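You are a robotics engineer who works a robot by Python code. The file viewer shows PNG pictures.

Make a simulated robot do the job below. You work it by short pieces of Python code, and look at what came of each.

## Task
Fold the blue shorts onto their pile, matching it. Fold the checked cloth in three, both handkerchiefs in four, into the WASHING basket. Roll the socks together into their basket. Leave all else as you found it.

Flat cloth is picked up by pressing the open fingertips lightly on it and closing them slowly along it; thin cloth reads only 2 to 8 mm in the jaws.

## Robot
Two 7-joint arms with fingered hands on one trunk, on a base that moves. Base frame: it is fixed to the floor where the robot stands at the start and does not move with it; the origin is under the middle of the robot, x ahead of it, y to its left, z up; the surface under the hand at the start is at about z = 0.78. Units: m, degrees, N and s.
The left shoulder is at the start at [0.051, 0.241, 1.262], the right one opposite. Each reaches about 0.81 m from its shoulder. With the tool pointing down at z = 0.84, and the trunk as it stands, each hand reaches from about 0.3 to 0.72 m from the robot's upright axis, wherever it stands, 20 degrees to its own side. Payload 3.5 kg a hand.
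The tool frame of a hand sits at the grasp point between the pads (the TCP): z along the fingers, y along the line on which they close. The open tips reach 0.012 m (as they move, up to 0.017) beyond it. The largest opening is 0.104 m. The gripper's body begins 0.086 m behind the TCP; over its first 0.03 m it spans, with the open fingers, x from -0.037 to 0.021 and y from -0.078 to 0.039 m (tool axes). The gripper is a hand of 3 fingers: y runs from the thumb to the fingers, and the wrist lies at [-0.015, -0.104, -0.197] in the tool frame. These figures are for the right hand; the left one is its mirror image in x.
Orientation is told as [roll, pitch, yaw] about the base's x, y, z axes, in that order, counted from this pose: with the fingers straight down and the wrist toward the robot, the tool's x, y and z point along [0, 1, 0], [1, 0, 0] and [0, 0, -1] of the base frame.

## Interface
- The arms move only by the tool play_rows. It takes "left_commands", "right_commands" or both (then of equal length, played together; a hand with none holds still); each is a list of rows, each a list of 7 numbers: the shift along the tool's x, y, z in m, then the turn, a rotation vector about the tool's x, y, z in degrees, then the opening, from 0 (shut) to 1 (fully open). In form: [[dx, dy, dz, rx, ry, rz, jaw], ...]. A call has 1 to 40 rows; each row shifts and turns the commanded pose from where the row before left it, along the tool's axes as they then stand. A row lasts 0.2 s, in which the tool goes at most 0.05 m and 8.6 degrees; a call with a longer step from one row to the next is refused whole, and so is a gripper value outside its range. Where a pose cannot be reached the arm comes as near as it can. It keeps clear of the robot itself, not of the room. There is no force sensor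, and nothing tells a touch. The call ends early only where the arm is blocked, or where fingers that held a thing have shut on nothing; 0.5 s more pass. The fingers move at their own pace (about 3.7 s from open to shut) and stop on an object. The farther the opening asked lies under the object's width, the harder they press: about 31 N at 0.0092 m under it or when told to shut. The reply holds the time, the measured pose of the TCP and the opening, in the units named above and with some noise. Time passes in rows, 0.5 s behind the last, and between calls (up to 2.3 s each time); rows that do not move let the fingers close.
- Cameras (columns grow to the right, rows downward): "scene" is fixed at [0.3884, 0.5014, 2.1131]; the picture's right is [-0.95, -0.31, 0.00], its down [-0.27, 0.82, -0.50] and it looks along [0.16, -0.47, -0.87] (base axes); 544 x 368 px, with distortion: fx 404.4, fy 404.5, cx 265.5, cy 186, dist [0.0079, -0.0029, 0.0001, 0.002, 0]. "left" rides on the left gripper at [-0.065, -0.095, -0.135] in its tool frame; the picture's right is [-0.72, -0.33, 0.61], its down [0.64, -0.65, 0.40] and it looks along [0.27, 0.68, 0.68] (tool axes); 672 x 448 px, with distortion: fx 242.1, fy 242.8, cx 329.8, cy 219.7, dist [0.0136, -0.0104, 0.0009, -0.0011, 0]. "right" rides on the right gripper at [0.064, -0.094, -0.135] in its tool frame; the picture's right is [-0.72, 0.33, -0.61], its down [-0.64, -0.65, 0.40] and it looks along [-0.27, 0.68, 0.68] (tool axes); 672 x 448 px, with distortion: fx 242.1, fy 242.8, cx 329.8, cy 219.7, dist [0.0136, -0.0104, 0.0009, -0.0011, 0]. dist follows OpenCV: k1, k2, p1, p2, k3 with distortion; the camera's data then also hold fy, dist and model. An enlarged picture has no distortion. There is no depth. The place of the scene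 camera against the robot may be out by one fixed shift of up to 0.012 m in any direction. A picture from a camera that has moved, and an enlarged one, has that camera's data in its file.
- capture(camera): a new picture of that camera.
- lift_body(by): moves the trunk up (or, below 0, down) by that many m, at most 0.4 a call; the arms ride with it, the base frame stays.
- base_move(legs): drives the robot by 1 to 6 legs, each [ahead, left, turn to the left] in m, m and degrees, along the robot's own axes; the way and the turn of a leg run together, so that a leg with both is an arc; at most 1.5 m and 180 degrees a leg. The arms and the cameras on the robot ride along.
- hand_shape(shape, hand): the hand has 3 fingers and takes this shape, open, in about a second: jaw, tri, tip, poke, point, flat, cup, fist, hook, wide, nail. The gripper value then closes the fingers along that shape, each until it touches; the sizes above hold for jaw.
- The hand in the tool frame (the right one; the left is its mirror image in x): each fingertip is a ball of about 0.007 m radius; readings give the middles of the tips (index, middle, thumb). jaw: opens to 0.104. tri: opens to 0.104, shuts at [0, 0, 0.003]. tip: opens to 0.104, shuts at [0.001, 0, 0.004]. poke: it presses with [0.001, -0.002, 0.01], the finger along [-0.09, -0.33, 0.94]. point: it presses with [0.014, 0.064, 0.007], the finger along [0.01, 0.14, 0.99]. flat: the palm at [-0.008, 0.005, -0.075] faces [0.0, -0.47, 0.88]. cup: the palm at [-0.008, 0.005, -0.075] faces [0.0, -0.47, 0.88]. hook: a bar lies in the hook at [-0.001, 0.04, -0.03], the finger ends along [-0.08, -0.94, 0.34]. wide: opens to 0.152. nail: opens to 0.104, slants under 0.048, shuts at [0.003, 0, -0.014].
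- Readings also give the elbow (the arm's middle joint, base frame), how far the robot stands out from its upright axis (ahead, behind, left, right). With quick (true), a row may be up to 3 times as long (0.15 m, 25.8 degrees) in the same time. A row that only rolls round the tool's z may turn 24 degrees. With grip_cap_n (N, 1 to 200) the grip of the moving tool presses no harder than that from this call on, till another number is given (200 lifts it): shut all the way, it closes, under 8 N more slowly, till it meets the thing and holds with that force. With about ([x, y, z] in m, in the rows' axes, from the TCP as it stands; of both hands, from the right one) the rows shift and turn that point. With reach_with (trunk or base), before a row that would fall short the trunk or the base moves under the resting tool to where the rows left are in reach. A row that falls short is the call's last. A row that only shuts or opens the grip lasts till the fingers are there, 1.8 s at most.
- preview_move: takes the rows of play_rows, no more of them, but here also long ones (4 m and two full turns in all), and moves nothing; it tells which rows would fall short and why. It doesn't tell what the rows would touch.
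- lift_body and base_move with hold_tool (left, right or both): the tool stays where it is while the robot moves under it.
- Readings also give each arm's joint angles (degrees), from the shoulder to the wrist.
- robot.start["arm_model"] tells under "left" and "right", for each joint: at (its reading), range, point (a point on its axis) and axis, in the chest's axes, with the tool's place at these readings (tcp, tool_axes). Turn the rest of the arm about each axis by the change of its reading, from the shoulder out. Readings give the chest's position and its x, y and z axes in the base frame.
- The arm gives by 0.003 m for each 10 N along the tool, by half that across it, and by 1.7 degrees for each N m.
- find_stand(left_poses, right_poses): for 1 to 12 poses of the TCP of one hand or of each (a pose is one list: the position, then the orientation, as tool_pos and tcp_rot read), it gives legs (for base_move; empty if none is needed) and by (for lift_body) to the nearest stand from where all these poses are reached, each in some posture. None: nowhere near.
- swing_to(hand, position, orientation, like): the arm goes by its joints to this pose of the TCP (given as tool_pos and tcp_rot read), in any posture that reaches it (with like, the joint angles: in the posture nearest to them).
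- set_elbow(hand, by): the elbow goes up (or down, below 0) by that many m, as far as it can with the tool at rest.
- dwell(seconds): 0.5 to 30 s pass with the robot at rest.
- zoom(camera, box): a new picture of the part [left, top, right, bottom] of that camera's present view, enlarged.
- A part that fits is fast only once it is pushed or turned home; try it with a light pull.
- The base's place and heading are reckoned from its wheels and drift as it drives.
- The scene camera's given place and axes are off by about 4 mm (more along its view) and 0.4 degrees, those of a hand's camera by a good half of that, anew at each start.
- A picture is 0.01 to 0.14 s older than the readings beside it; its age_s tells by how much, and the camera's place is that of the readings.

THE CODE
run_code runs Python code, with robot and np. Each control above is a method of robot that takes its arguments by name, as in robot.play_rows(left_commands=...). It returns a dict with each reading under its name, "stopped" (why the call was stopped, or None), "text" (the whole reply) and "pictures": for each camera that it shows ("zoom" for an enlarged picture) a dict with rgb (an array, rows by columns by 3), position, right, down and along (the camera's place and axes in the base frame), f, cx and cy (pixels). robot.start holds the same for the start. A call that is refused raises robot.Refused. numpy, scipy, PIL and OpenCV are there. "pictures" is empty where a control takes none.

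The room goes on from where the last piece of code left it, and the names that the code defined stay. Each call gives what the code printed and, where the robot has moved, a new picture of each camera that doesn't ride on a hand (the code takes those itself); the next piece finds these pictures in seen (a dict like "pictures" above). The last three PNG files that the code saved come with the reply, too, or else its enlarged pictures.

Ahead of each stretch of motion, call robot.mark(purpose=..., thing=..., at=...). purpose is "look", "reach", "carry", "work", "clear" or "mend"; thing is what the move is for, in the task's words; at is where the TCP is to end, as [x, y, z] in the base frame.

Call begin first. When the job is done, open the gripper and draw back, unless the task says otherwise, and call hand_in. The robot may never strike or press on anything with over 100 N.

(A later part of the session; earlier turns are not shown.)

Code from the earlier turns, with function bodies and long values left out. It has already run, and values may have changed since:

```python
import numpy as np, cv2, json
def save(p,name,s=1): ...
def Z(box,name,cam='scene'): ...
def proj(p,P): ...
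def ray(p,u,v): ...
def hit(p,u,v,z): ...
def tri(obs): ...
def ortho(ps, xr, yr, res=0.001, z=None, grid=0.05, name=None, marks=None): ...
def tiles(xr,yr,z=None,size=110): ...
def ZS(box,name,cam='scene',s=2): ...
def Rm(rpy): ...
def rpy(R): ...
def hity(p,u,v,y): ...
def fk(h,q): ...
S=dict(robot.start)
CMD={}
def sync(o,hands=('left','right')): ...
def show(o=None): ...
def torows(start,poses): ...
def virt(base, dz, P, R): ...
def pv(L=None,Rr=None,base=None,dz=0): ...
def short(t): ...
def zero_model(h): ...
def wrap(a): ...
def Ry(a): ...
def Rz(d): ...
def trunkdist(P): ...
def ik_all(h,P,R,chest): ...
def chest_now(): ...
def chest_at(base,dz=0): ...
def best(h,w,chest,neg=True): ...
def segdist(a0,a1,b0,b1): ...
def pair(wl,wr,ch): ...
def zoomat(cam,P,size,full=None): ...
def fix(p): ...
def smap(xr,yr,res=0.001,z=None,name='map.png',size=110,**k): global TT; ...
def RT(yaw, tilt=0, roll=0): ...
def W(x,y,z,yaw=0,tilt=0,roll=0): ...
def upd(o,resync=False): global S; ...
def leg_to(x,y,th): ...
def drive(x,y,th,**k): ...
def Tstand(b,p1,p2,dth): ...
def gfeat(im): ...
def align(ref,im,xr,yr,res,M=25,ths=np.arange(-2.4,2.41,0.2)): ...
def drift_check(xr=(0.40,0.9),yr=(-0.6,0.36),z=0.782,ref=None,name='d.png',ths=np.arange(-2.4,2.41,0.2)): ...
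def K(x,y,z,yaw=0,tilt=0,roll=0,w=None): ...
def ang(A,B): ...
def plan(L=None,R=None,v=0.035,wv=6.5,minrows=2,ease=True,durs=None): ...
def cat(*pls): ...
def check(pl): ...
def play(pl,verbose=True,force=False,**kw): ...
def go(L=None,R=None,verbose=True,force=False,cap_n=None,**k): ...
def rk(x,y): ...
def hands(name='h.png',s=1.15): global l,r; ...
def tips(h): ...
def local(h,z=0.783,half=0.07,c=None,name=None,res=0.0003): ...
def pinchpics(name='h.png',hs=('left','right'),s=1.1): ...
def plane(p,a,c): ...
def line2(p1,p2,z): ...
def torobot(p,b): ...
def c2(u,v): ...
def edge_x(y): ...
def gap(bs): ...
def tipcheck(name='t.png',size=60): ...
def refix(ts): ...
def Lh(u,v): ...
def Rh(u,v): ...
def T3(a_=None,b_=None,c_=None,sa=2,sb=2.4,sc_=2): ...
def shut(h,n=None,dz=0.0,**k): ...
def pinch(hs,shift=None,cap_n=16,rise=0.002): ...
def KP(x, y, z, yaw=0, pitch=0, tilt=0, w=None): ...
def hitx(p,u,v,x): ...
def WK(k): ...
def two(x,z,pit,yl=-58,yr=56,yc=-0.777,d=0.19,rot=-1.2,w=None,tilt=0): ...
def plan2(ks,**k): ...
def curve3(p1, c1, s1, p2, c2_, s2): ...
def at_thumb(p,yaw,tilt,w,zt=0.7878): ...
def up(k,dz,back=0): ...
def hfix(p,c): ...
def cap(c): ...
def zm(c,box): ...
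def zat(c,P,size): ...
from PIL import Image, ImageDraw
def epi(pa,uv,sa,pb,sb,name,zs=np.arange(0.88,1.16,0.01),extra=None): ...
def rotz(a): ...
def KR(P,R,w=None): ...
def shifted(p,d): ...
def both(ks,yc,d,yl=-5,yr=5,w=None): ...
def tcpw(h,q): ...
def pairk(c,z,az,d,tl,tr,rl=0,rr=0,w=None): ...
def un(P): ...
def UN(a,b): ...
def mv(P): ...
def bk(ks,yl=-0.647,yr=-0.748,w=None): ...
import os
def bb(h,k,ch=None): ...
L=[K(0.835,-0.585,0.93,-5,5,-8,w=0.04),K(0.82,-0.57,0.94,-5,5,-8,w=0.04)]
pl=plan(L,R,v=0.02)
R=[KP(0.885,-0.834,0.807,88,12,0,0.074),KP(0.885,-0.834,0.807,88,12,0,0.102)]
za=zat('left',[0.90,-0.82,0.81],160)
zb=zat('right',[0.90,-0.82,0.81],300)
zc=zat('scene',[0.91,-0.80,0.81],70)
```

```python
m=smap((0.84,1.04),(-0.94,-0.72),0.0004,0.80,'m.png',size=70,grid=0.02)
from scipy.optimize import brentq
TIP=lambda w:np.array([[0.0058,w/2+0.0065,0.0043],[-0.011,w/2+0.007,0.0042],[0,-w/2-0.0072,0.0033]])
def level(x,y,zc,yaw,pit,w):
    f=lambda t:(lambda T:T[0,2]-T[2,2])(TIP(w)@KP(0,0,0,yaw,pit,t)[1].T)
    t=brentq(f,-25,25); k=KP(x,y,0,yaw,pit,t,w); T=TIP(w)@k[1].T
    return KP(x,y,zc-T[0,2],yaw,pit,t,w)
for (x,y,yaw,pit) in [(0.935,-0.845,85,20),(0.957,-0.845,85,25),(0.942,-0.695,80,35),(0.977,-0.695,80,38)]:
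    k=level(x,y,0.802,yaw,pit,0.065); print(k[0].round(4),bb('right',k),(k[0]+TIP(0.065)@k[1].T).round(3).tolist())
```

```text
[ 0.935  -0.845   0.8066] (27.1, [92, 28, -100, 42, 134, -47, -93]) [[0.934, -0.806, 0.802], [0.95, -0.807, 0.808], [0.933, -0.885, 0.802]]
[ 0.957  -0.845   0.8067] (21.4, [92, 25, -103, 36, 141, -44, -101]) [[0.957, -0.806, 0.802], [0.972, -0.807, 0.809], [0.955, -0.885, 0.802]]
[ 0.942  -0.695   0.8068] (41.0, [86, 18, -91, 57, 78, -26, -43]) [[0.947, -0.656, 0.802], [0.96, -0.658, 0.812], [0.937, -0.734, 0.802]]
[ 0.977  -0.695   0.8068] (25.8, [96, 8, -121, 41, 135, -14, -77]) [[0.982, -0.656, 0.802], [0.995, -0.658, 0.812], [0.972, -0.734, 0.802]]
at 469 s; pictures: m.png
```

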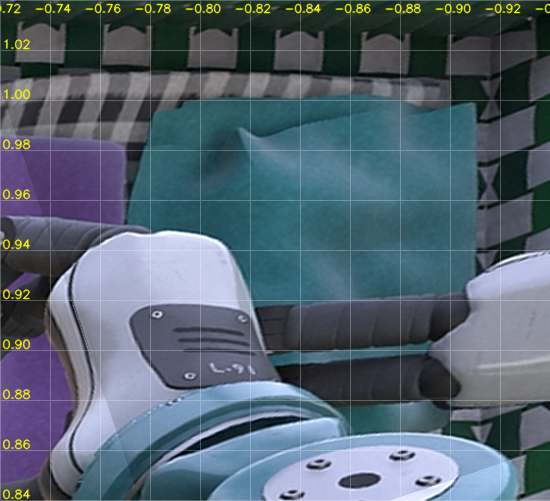

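```python
robot.mark(purpose="reach",thing="purple handkerchief",at=[0.942,-0.695,0.825])
k1=level(0.942,-0.695,0.802,80,35,0.065)
R=[KP(0.887,-0.832,0.84,88,13,0,0.10),KP(0.915,-0.765,0.862,84,24,-2,0.08),(k1[0]+[0,0,0.018],k1[1],k1[2])]
L=[K(0.81,-0.56,0.945,-5,5,-8,w=0.04),K(0.80,-0.545,0.95,-5,5,-8,w=0.04),K(0.79,-0.535,0.95,-5,5,-8,w=0.04)]
pl=plan(None,R,v=[0.018,0.03,0.025]); print(check(pl))
o=play(pl)
print(tips('right'))
za=zat('left',[0.92,-0.76,0.81],260); zb=zat('right',[0.92,-0.70,0.81],400)
save(za,'za.png',1.6); save(zb,'zb.png',1.6)
zc=zat('scene',[0.91,-0.78,0.81],80); save(zc,'zc.png',2)
```

```text
(11, 'every row is in reach')
t 471.6 base [0.2115, -0.6966, 5.7] chest [0.282, -0.6894, 1.1237]
left [0.8204, -0.5709, 0.94] [-8.2, -4.9, -5.0] w 0.04 err [ 0.4 -0.9  0. ] q [103.9, 30.6, -92.3, 95.7, 58.5, -60.1, 66.2] el [0.537, -0.293, 1.129]
right [0.942, -0.6953, 0.8247] [-34.2, -2.9, 80.1] w 0.0621 err [ 0.  -0.3 -0.1] q [88.0, 18.7, -90.9, 58.4, 79.0, -27.8, -43.0] el [0.617, -0.967, 1.049]
[[ 0.9466 -0.6561  0.8193]
 [ 0.9596 -0.659   0.83  ]
 [ 0.9371 -0.734   0.8207]]
at 472 s; pictures: scene, za.png, zb.png, zc.png
```

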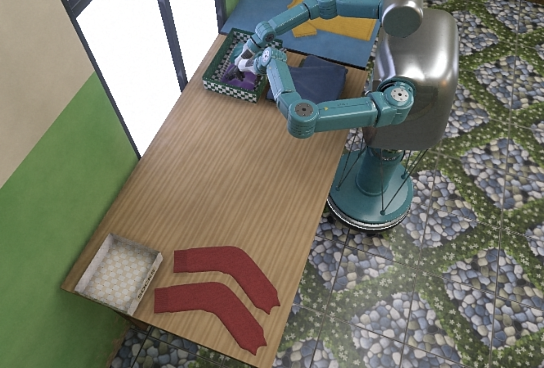

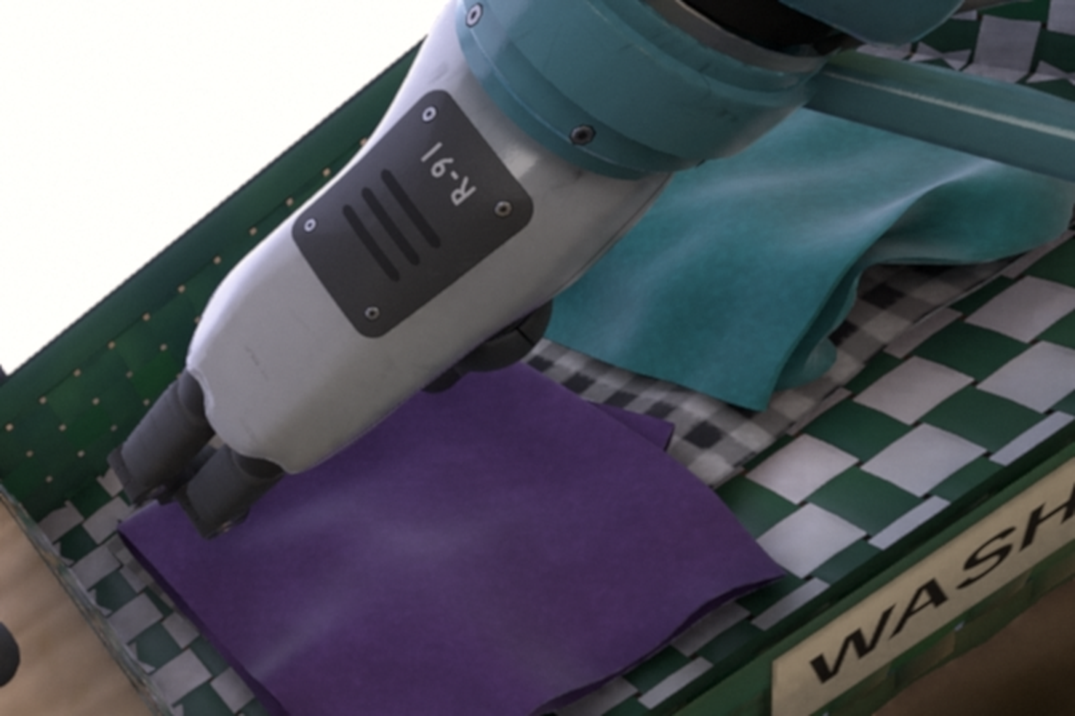

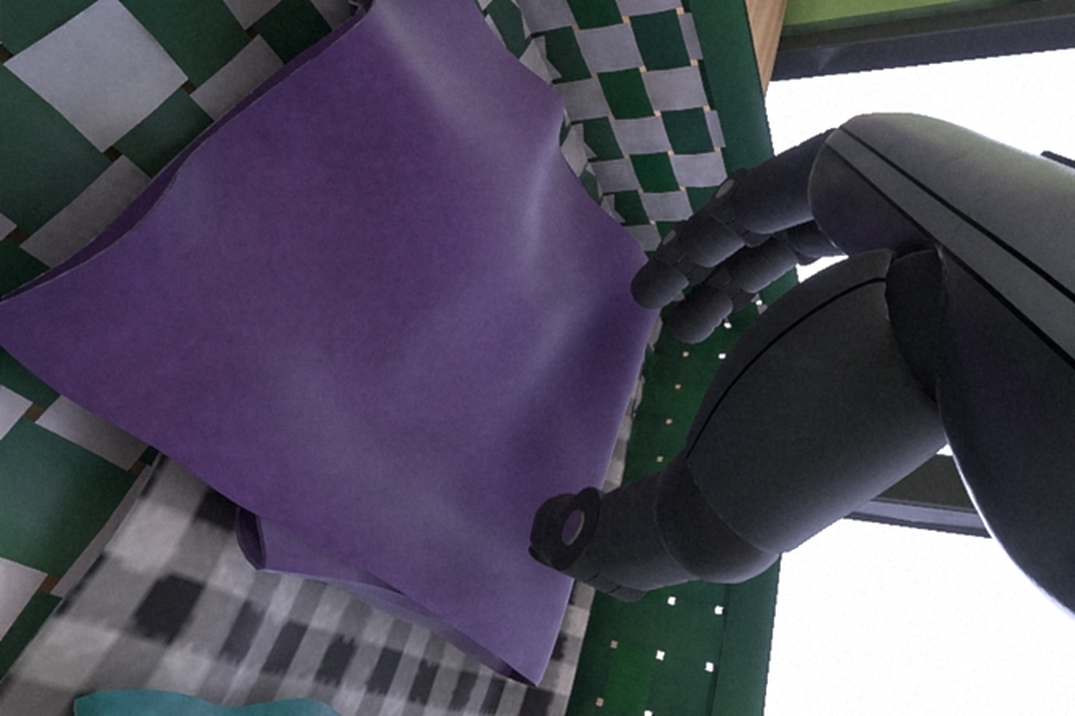

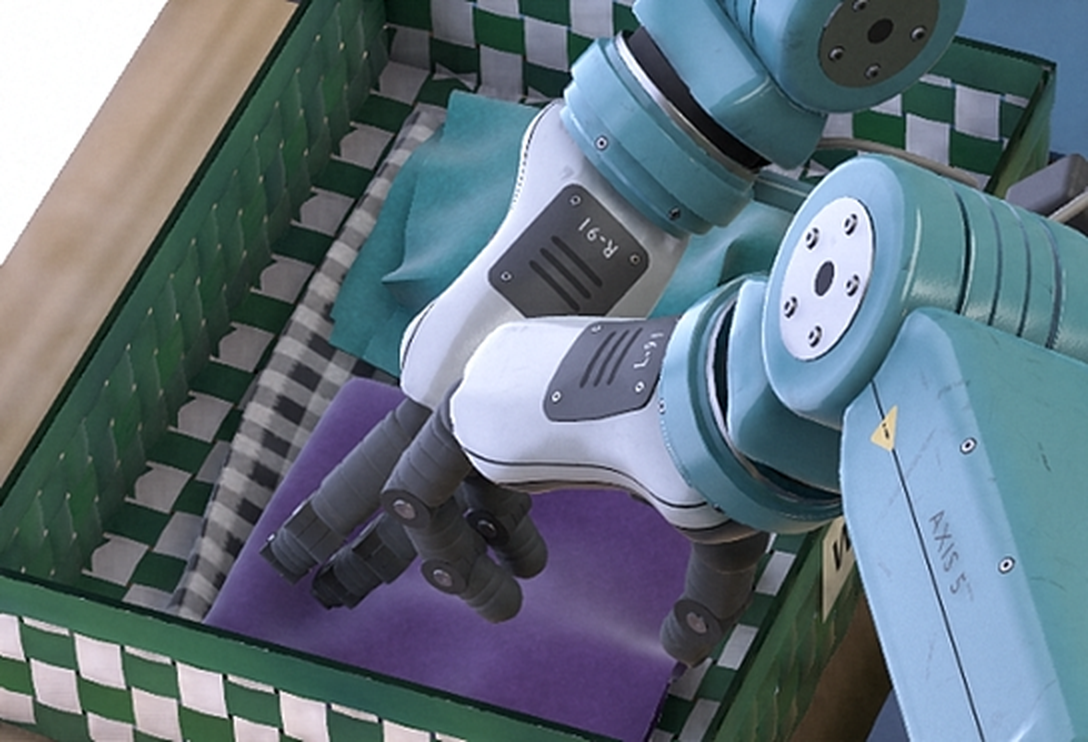

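```python
print(zb['position'])
for (x,y,yaw,pit) in [(0.945,-0.695,80,27),(0.962,-0.695,80,31),(0.978,-0.695,80,35),(0.985,-0.695,80,37)]:
    k=level(x,y,0.802,yaw,pit,0.065); print(k[0].round(4),bb('right',k),(k[0]+k[1]@[0.064,-0.094,-0.135]).round(3))
```

```text
[ 0.7968 -0.7702  0.8938]
[ 0.945  -0.695   0.8067] (28.8, [97, 10, -118, 44, 134, -24, -72]) [ 0.812 -0.771  0.895]
[ 0.962  -0.695   0.8068] (24.1, [96, 8, -117, 39, 136, -22, -77]) [ 0.823 -0.77   0.886]
[ 0.978  -0.695   0.8068] (18.7, [95, 6, -120, 34, 145, -20, -85]) [ 0.834 -0.769  0.877]
[ 0.985  -0.695   0.8068] (16.3, [94, 4, -120, 31, 147, -19, -89]) [ 0.838 -0.768  0.872]
at 472 s; pictures: none, as the robot has not moved
```

```python
robot.mark(purpose="work",thing="purple handkerchief",at=[0.962,-0.695,0.807])
R=[level(0.945,-0.695,0.802,80,27,0.065),level(0.962,-0.695,0.802,80,31,0.065)]
pl=plan(None,R,v=0.008); print(check(pl))
o=play(pl)
print(tips('right'))
za=zat('left',[0.92,-0.72,0.81],260); zb=zat('right',[0.92,-0.70,0.81],400)
save(za,'za.png',1.6); save(zb,'zb.png',1.6)
a=ortho([za],(0.80,1.03),(-0.82,-0.60),0.0004,0.803,name='a.png',grid=0.02)
b=ortho([zb],(0.80,1.03),(-0.82,-0.60),0.0004,0.803,name='b.png',grid=0.02)
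Image.fromarray(np.hstack([np.array(Image.open('a.png')),np.array(Image.open('b.png'))])).save('ab.png')
os.remove('a.png'); os.remove('b.png')
```

```text
(6, 'every row is in reach')
t 473.3 base [0.2115, -0.6966, 5.7] chest [0.282, -0.6893, 1.1237]
left [0.8204, -0.5707, 0.9399] [-8.2, -4.9, -5.0] w 0.04 err [ 0.4 -0.7 -0.1] q [103.9, 30.6, -92.3, 95.7, 58.5, -60.1, 66.2] el [0.537, -0.293, 1.129]
right [0.9617, -0.6958, 0.8065] [-30.3, -2.6, 80.1] w 0.0629 err [-0.3 -0.8 -0.3] q [84.8, 10.2, -82.6, 38.8, 94.2, -33.3, -66.3] el [0.617, -0.923, 1.036]
[[ 0.9658 -0.6565  0.801 ]
 [ 0.9795 -0.6595  0.8108]
 [ 0.9565 -0.7351  0.8022]]
at 473 s; pictures: scene, za.png, zb.png, ab.png
```

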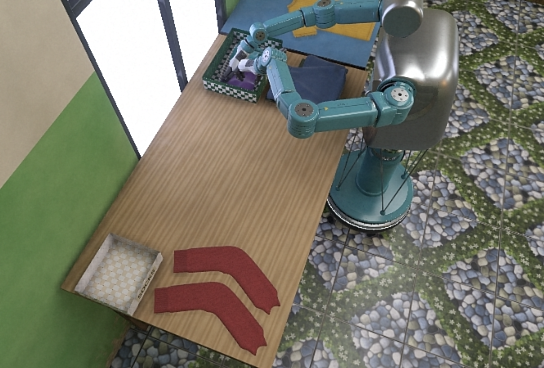

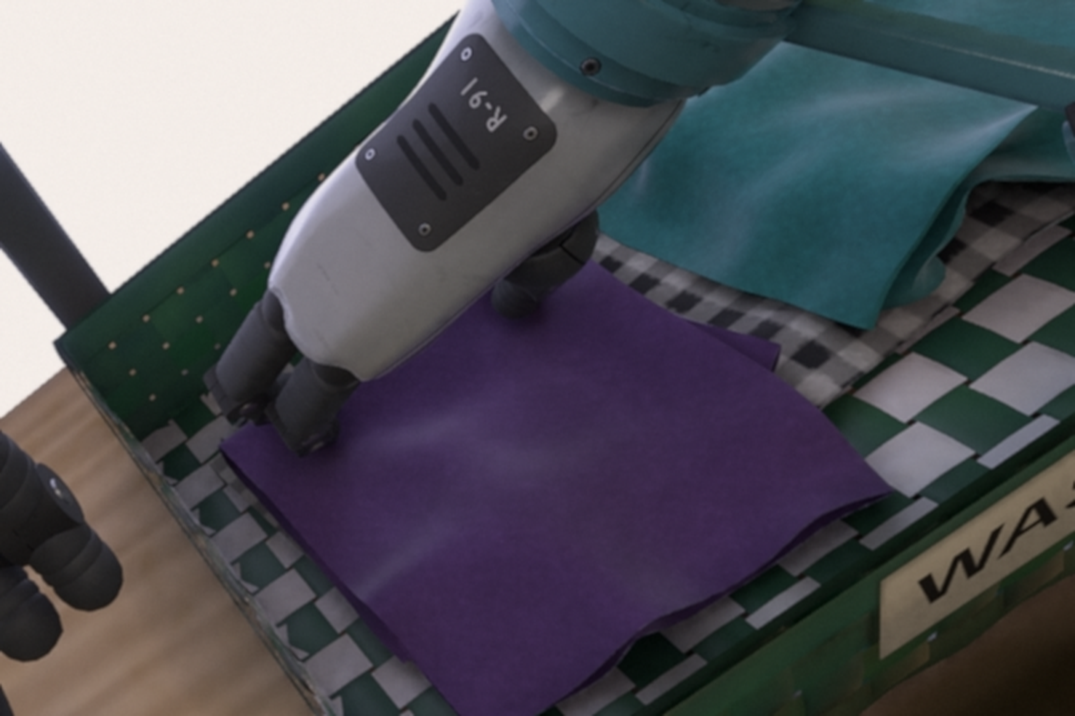

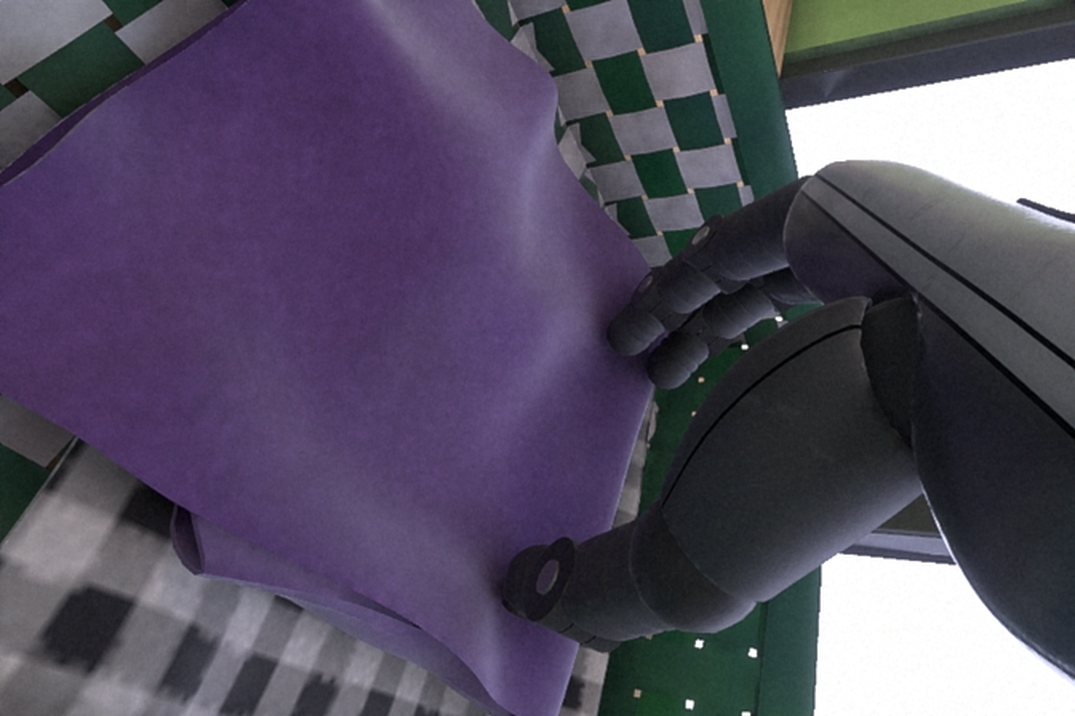

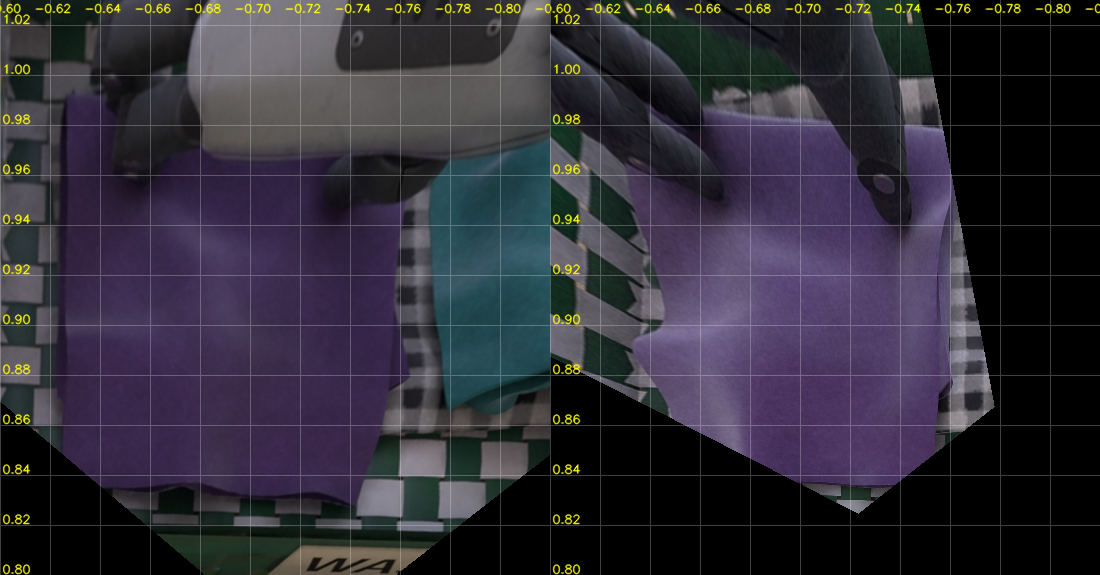

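```python
robot.mark(purpose="work",thing="purple handkerchief",at=[0.968,-0.695,0.802])
R=[level(0.95,-0.695,0.802,80,29,0.065),level(0.949,-0.695,0.797,80,29,0.065),level(0.968,-0.695,0.797,80,32,0.065)]
pl=plan(None,R,v=[0.01,0.004,0.007]); print(check(pl))
o=play(pl)
print(tips('right'))
def two(c,xr,yr,z,sl=260,sr=400,res=0.0004):
    global za,zb
    za=zat('left',c,sl); zb=zat('right',c,sr)
    ims=[]
    for p in (za,zb):
        if p is None: continue
        ortho([p],xr,yr,res,z,name='a.png',grid=0.02); ims.append(np.array(Image.open('a.png'))); os.remove('a.png')
    Image.fromarray(np.hstack(ims)).save('ab.png')
two([0.92,-0.71,0.81],(0.80,1.03),(-0.82,-0.60),0.80)
save(za,'za.png',1.6); save(zb,'zb.png',1.6)
```

```text
(7, 'every row is in reach')
t 475.0 base [0.2115, -0.6966, 5.7] chest [0.2823, -0.6893, 1.1227]
left [0.8204, -0.5707, 0.9399] [-8.2, -4.9, -5.0] w 0.04 err [ 0.4 -0.7 -0.1] q [104.0, 30.6, -92.2, 95.8, 58.6, -60.2, 66.2] el [0.538, -0.292, 1.128]
right [0.9675, -0.6962, 0.8014] [-31.3, -2.7, 80.1] w 0.0629 err [-0.5 -1.2 -0.4] q [84.8, 8.7, -83.1, 35.4, 97.2, -32.2, -70.2] el [0.616, -0.915, 1.034]
[[ 0.9717 -0.6569  0.7959]
 [ 0.9852 -0.6599  0.806 ]
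 [ 0.9623 -0.7355  0.797 ]]
at 475 s; pictures: scene, ab.png, za.png, zb.png
```

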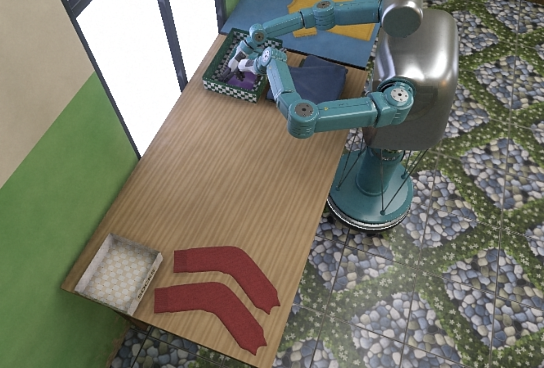

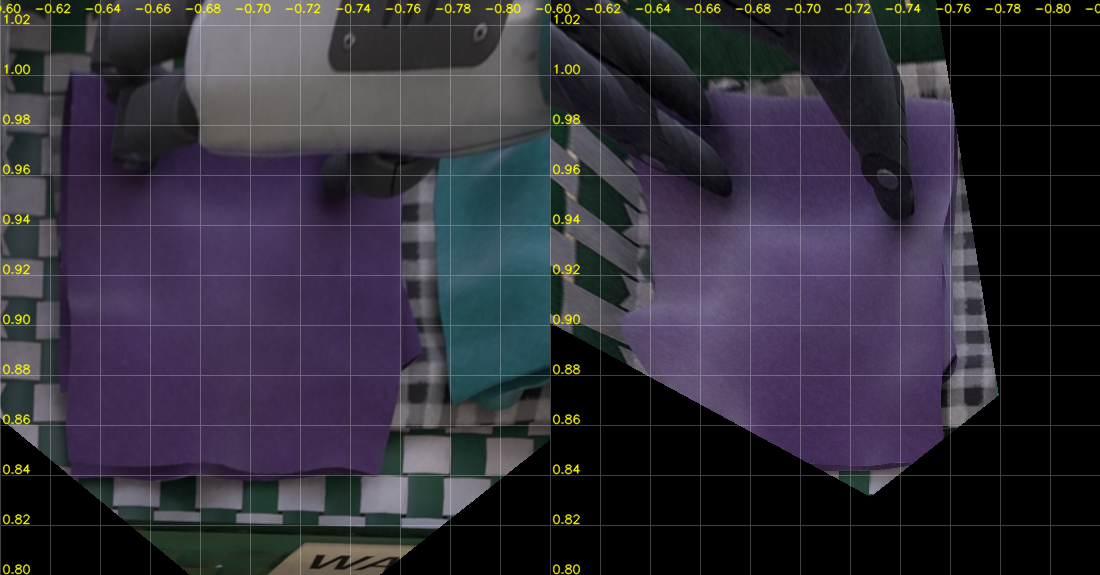

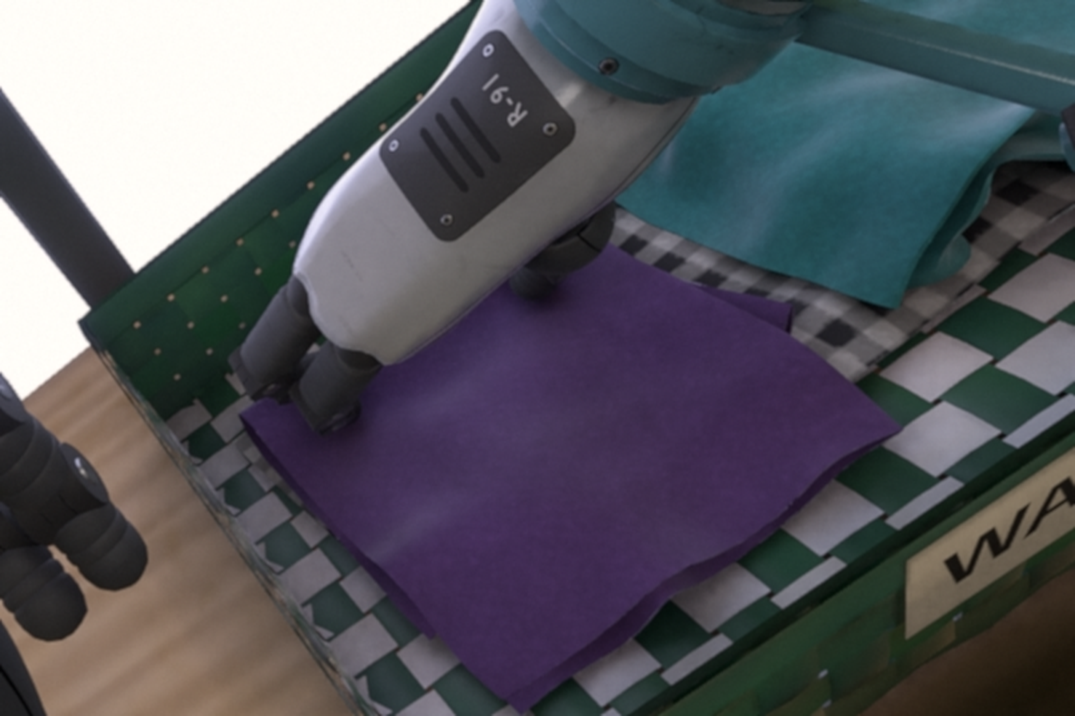

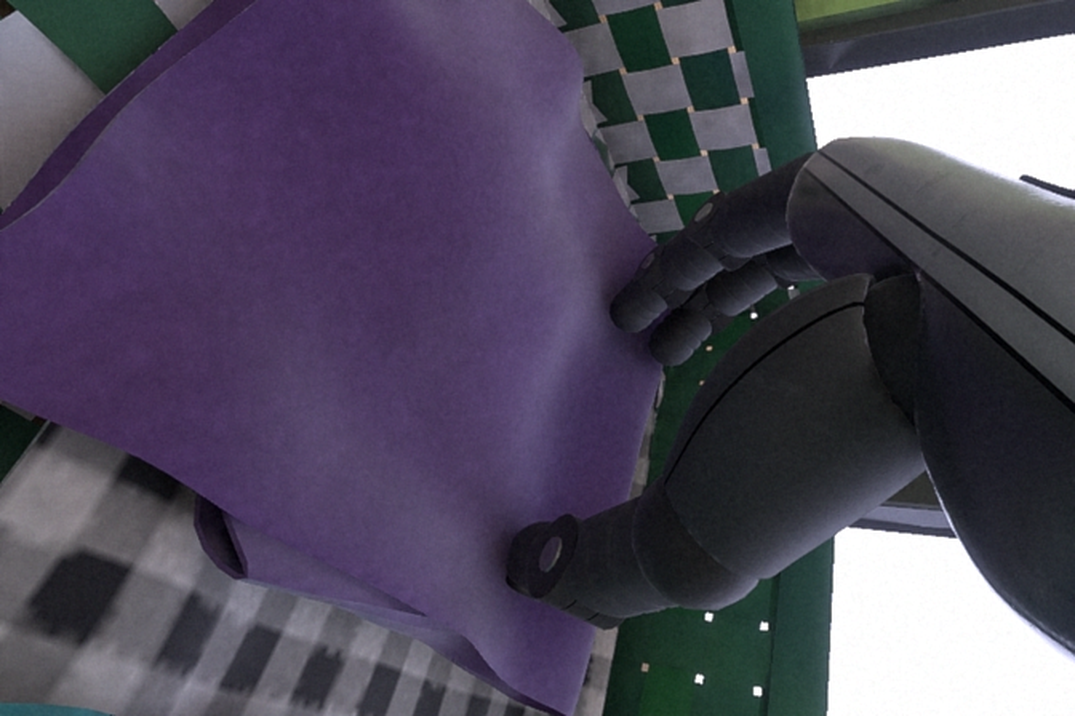

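```python
za=zat('left',[0.85,-0.69,0.80],170); zb=zat('right',[0.86,-0.70,0.80],330); zc=zat('scene',[0.85,-0.69,0.80],50)
save(za,'za.png',1.6); save(zb,'zb.png',1.6); save(zc,'zc.png',2)
```

```text
at 475 s; pictures: za.png, zb.png, zc.png
```

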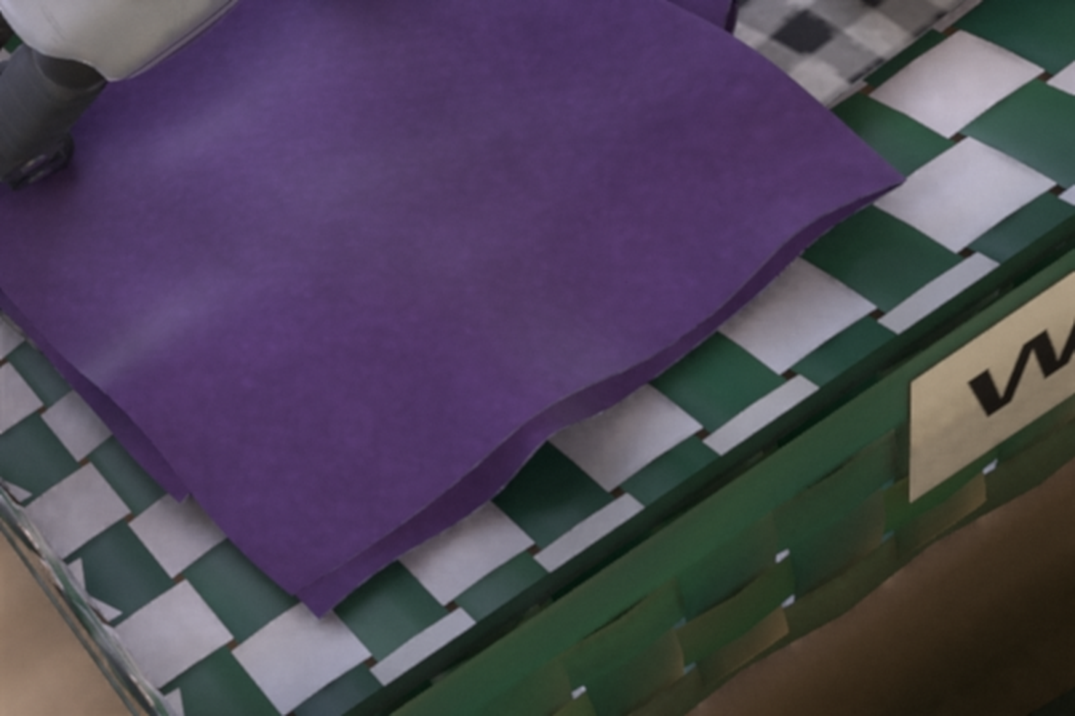

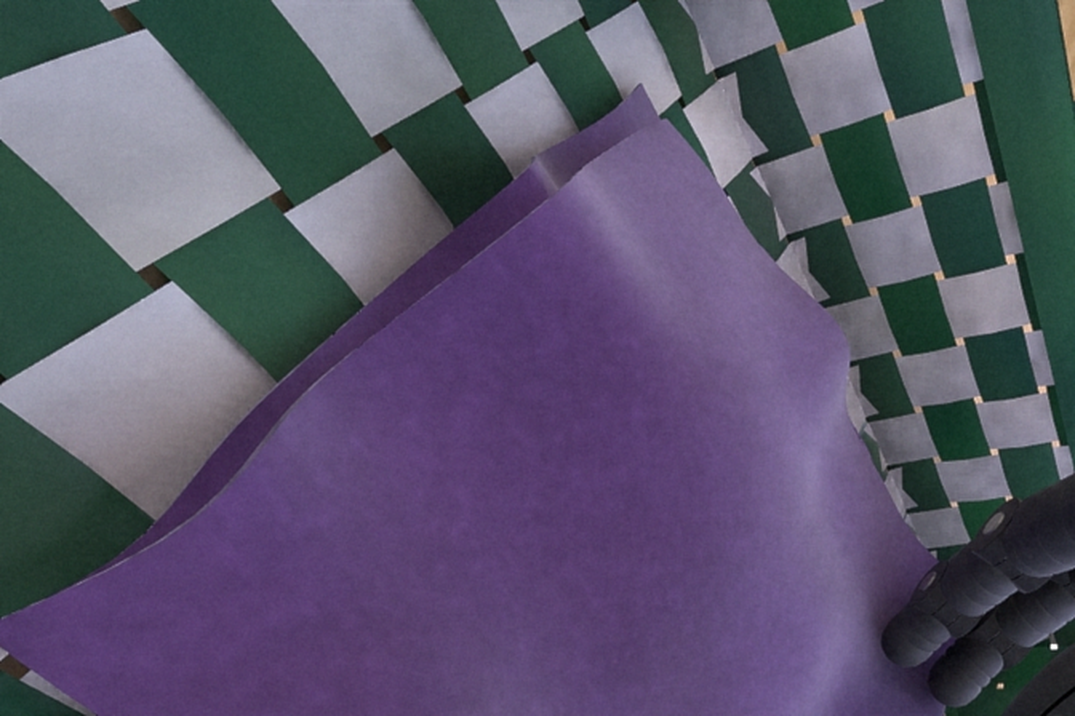

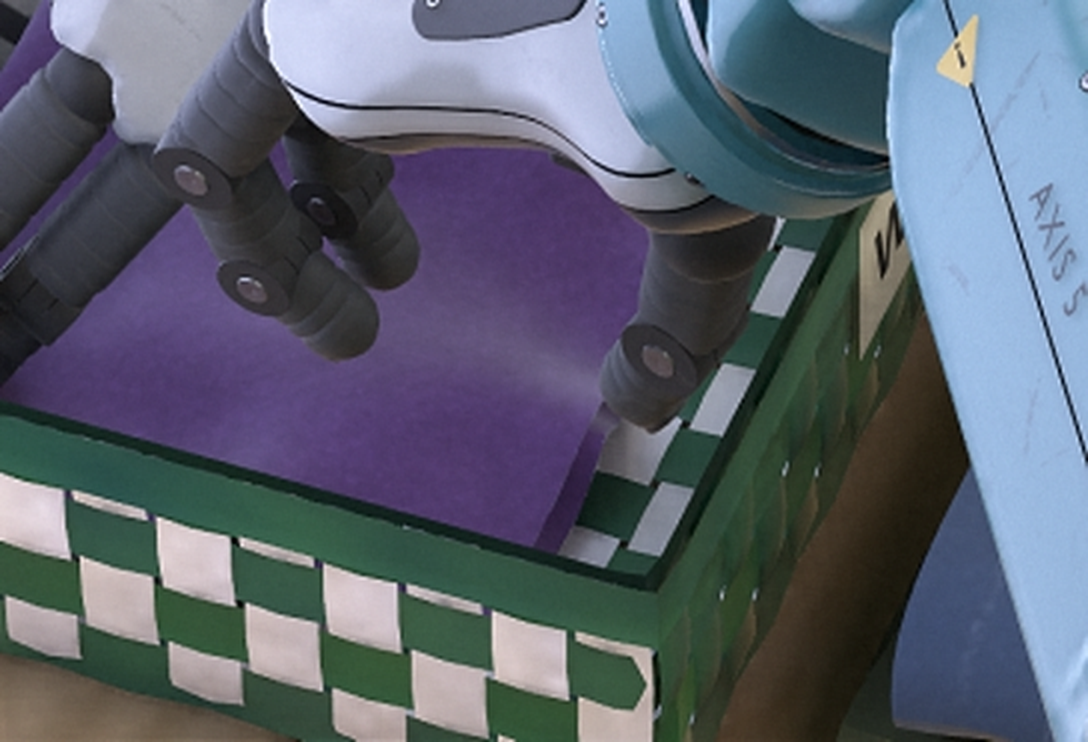

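```python
f=lambda a,b:T3(a,b,sa=1.6,sb=1.6)
print('inner left',f((322,617),(640,84)))
print('outer left',f((300,598),(665,118)))
print('right',f((903,181),(0,622)))
print('inner bump',f((552,432),(536,155)))
print('outer bump',f((545,410),(582,168)))
print('floor',f((610,490),(376,137)),f((785,372),(140,270)))
print(curve3(zb,[(360,348),(285,412),(200,510)],1.6,za,[(545,410),(620,370),(700,322),(790,240),(903,181)],1.6))
```

```text
inner left (array([ 0.8461, -0.6304,  0.7844]), array([0.1, 0.1]))
outer left (array([ 0.8517, -0.6297,  0.7851]), array([0.6, 0.6]))
right (array([ 0.8429, -0.7536,  0.7942]), array([0.5, 0.5]))
inner bump (array([ 0.8416, -0.6804,  0.7987]), array([0.1, 0.1]))
outer bump (array([ 0.8437, -0.6811,  0.8041]), array([0.8, 0.8]))
floor (array([ 0.834 , -0.6837,  0.7816]), array([0.7, 0.7])) (array([ 0.8325, -0.7188,  0.7827]), array([0.5, 0.5]))
[[ 0.8471 -0.7108  0.7879  0.0225]
 [ 0.8461 -0.7244  0.7912  0.0035]
 [ 0.8475 -0.7368  0.7904  0.0207]]
at 475 s; pictures: none, as the robot has not moved
```

```python
import linecache
ks=sorted([k for k in linecache.cache if str(k).startswith('code')],key=lambda s:int(s[4:]) if s[4:].isdigit() else 0)
print(len(ks),ks[:3],ks[-3:])
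hit_=[k for k in ks if 'pinch(' in ''.join(linecache.cache[k][2]) and 'def pinch' not in ''.join(linecache.cache[k][2])]
print(hit_)
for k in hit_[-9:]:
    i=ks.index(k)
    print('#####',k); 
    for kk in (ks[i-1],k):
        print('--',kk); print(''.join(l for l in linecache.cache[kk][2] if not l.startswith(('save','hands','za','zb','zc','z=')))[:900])
```

```text
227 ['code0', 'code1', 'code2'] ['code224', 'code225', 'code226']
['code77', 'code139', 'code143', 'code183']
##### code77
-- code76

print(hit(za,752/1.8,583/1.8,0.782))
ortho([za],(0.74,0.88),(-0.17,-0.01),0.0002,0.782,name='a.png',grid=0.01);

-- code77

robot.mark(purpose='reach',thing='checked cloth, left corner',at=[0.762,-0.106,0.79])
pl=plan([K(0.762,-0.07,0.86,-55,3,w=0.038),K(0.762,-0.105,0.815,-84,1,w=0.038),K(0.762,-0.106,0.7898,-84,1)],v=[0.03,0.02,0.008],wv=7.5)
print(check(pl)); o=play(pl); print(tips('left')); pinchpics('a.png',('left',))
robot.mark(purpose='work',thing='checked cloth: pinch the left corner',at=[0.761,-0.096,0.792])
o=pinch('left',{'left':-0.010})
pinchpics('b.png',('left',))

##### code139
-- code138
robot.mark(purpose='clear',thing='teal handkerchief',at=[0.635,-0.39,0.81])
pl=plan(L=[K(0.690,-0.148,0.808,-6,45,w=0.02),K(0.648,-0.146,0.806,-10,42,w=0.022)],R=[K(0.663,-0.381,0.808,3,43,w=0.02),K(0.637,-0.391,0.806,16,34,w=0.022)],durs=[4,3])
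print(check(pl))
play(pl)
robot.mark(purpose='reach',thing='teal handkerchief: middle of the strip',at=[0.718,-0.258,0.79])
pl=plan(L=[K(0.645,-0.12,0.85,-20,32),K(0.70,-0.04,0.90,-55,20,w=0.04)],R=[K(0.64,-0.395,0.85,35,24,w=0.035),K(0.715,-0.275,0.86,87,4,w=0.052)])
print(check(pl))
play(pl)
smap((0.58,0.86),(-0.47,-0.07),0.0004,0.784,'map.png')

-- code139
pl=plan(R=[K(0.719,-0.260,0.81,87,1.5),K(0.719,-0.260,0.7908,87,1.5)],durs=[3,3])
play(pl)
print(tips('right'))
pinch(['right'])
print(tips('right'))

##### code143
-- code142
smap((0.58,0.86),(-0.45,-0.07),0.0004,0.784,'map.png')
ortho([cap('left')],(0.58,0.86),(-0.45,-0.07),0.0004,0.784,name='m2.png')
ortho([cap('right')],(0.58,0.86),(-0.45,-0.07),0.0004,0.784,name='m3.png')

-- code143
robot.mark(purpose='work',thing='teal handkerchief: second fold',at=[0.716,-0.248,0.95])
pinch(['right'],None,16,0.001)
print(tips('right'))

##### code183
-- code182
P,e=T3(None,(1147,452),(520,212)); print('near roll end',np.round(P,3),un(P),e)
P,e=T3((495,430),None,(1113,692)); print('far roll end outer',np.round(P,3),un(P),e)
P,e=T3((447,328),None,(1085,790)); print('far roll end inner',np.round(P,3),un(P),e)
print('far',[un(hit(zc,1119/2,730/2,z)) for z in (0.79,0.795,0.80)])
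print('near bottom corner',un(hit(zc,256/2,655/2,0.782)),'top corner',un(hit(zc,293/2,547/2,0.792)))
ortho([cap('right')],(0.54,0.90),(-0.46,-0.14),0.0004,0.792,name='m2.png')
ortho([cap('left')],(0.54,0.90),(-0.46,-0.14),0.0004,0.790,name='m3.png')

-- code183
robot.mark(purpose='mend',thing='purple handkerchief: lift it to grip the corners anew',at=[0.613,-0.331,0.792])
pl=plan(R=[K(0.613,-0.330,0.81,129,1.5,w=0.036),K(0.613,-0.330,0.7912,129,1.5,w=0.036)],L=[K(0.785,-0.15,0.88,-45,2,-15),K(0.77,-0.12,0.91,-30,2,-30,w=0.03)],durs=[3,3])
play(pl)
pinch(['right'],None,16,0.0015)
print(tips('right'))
at 475 s; pictures: none, as the robot has not moved
```

```python
robot.mark(purpose="mend",thing="purple handkerchief: lay its top half again",at=[0.868,-0.684,0.85])
k=CMD['right']
R=[(k[0]+[-0.004,0,0.03],k[1],k[2]),KP(0.915,-0.69,0.86,40,15,3,0.06),K(0.872,-0.684,0.85,3,8,0,w=0.06)]
L=[K(0.825,-0.55,0.93,-9,5,-8),K(0.84,-0.52,0.90,-18,5,-8),K(0.845,-0.51,0.885,-22,5,-8)]
pl=plan(L,R,v=[0.015,0.03,0.03]); print(check(pl))
o=play(pl)
print(tips('right'))
za=zat('left',[0.86,-0.684,0.85],220); zb=zat('right',[0.86,-0.69,0.80],300)
ims=np.array(Image.fromarray(za['rgb']).resize((int(za['rgb'].shape[1]*1.6),int(za['rgb'].shape[0]*1.6)),Image.BICUBIC))
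save(za,'za.png',1.6); save(zb,'zb.png',1.6)
# side profile on the plane y=-0.684
def side(p,y,xr,zr,res=0.0003,name='s.png',grid=0.01):
    xs=np.arange(xr[0],xr[1],res); zs=np.arange(zr[1],zr[0],-res)
    Z,X=np.meshgrid(zs,xs,indexing='ij'); P=np.stack([X,np.full_like(X,y),Z],-1)
    uv=np.nan_to_num(proj(p,P),nan=-10).astype(np.float32)
    im=cv2.remap(p['rgb'],uv[...,0],uv[...,1],cv2.INTER_CUBIC); im=(255*(im/255.)**0.7).astype(np.uint8); ov=im.copy()
    gx=np.arange(np.ceil(xr[0]/grid)*grid,xr[1],grid); gz=np.arange(np.ceil(zr[0]/grid)*grid,zr[1],grid)
    for x in gx: c=int(round((x-xr[0])/res)); cv2.line(ov,(c,0),(c,im.shape[0]),(255,255,255),1)
    for z in gz: r_=int(round((zr[1]-z)/res)); cv2.line(ov,(0,r_),(im.shape[1],r_),(255,255,255),1)
    im=cv2.addWeighted(ov,0.25,im,0.75,0)
    for x in gx[::2]: cv2.putText(im,'%.2f'%x,(int((x-xr[0])/res)-14,12),0,0.38,(255,255,0),1,cv2.LINE_AA)
    for z in gz[::2]: cv2.putText(im,'%.2f'%z,(2,int((zr[1]-z)/res)-2),0,0.38,(255,255,0),1,cv2.LINE_AA)
    Image.fromarray(im).save(name)
side(zat('left',[0.86,-0.684,0.87],340),-0.684,(0.76,0.98),(0.775,0.97))
```

```text
(16, 'every row is in reach')
t 478.7 base [0.2115, -0.6966, 5.7] chest [0.2824, -0.6893, 1.1227]
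left [0.8449, -0.5107, 0.8853] [-8.0, -4.9, -21.8] w 0.04 err [-0.1 -0.7  0.3] q [97.7, 36.3, -93.1, 82.6, 77.9, -42.4, 26.0] el [0.52, -0.267, 1.099]
right [0.8722, -0.6846, 0.85] [0.0, -7.8, 2.8] w 0.0597 err [ 0.2 -0.6  0. ] q [87.2, 16.6, -85.2, 80.6, 33.5, -72.4, 74.1] el [0.619, -0.956, 1.046]
[[ 0.9102 -0.6772  0.8512]
 [ 0.9102 -0.6937  0.8516]
 [ 0.835  -0.6864  0.8422]]
at 479 s; pictures: scene, za.png, zb.png, s.png
```

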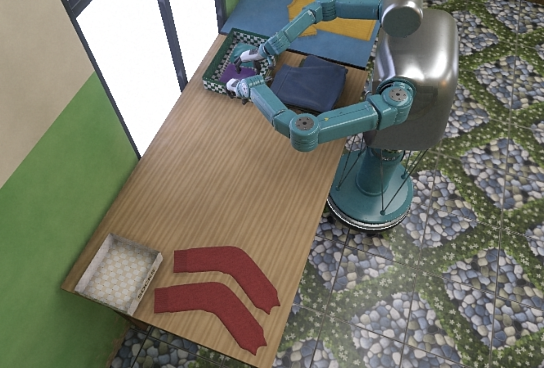

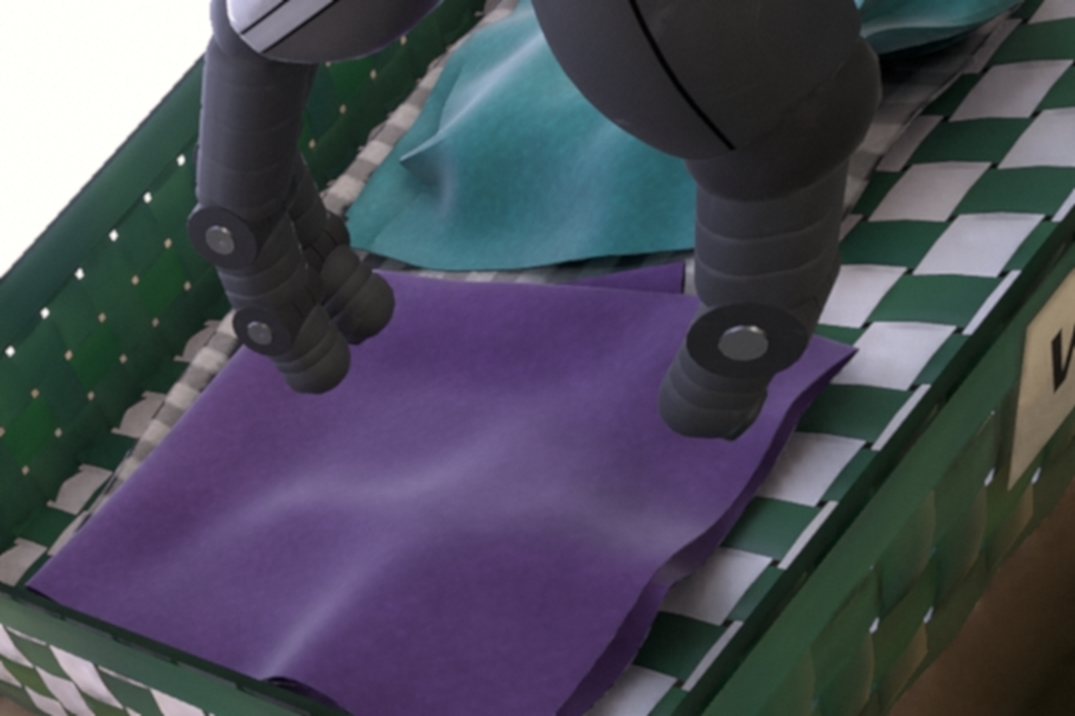

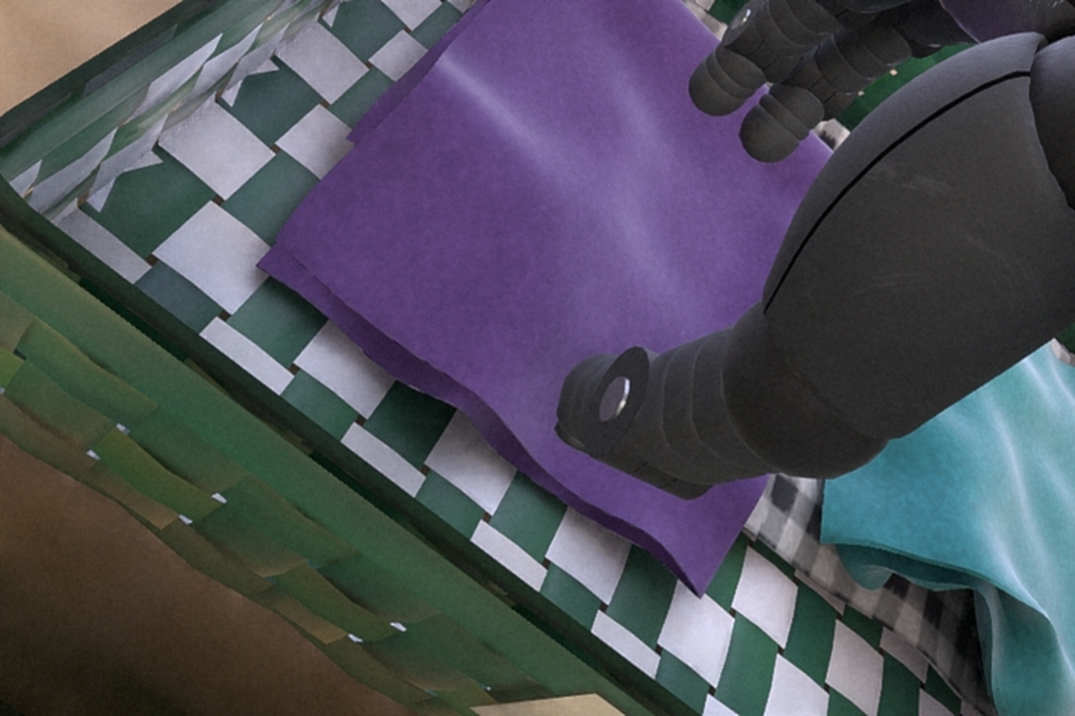

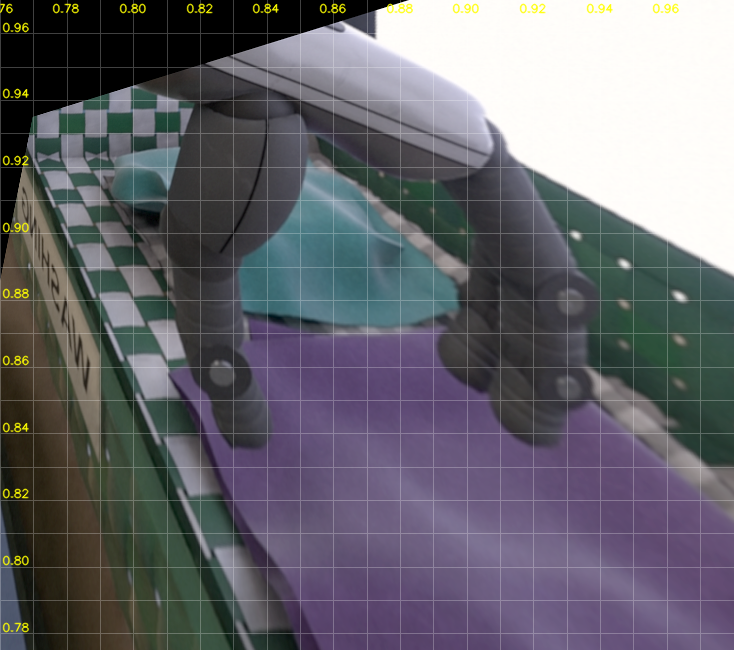

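```python
for u in [(690,690),(880,455),(1060,235)]: print('L',hit(za,u[0]/1.6,u[1]/1.6,0.855).round(4))
for u in [(10,185),(340,445),(600,622)]: print('R',hit(zb,u[0]/1.6,u[1]/1.6,0.855).round(4))
print('bump inner',T3((668,588),(455,408),sa=1.6,sb=1.6)); print('corner',T3((857,349),(701,597),sa=1.6,sb=1.6))
```

```text
L [ 0.8008 -0.6182  0.855 ]
L [ 0.7989 -0.666   0.855 ]
L [ 0.7968 -0.7129  0.855 ]
R [ 0.8034 -0.6012  0.855 ]
R [ 0.801  -0.6489  0.855 ]
R [ 0.8016 -0.692   0.855 ]
bump inner (array([ 0.8395, -0.6759,  0.8007]), array([0.1, 0.1]))
corner (array([ 0.8389, -0.7469,  0.7992]), array([0.3, 0.3]))
at 479 s; pictures: none, as the robot has not moved
```

```python
robot.mark(purpose="mend",thing="purple handkerchief: grip the top half's end",at=[0.875,-0.681,0.80])
R=[at_thumb((0.829,-0.682),2,7,0.06,0.812),at_thumb((0.829,-0.682),2,7,0.06,0.7905),at_thumb((0.848,-0.682),2,10,0.046,0.7915)]
pl=plan(None,R,v=[0.014,0.009,0.005]); print(check(pl))
o=play(pl)
print(tips('right'))
za=zat('left',[0.86,-0.684,0.81],160); zb=zat('right',[0.86,-0.69,0.80],260)
save(za,'za.png',1.6); save(zb,'zb.png',1.6)
```

```text
(9, 'every row is in reach')
t 480.9 base [0.2115, -0.6966, 5.7] chest [0.2821, -0.6893, 1.1235]
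left [0.845, -0.5107, 0.885] [-8.0, -4.9, -21.8] w 0.04 err [ 0.  -0.7  0. ] q [97.5, 36.2, -93.1, 82.4, 77.9, -42.3, 25.9] el [0.52, -0.268, 1.099]
right [0.8778, -0.6824, 0.7991] [0.1, -9.8, 2.1] w 0.0313 err [ 0.2 -1.4 -0.2] q [82.5, 14.6, -88.4, 75.5, 26.6, -66.8, 78.6] el [0.612, -0.946, 1.022]
[[ 0.8975 -0.6749  0.7991]
 [ 0.9021 -0.693   0.8003]
 [ 0.8624 -0.6823  0.7948]]
at 481 s; pictures: scene, za.png, zb.png
```

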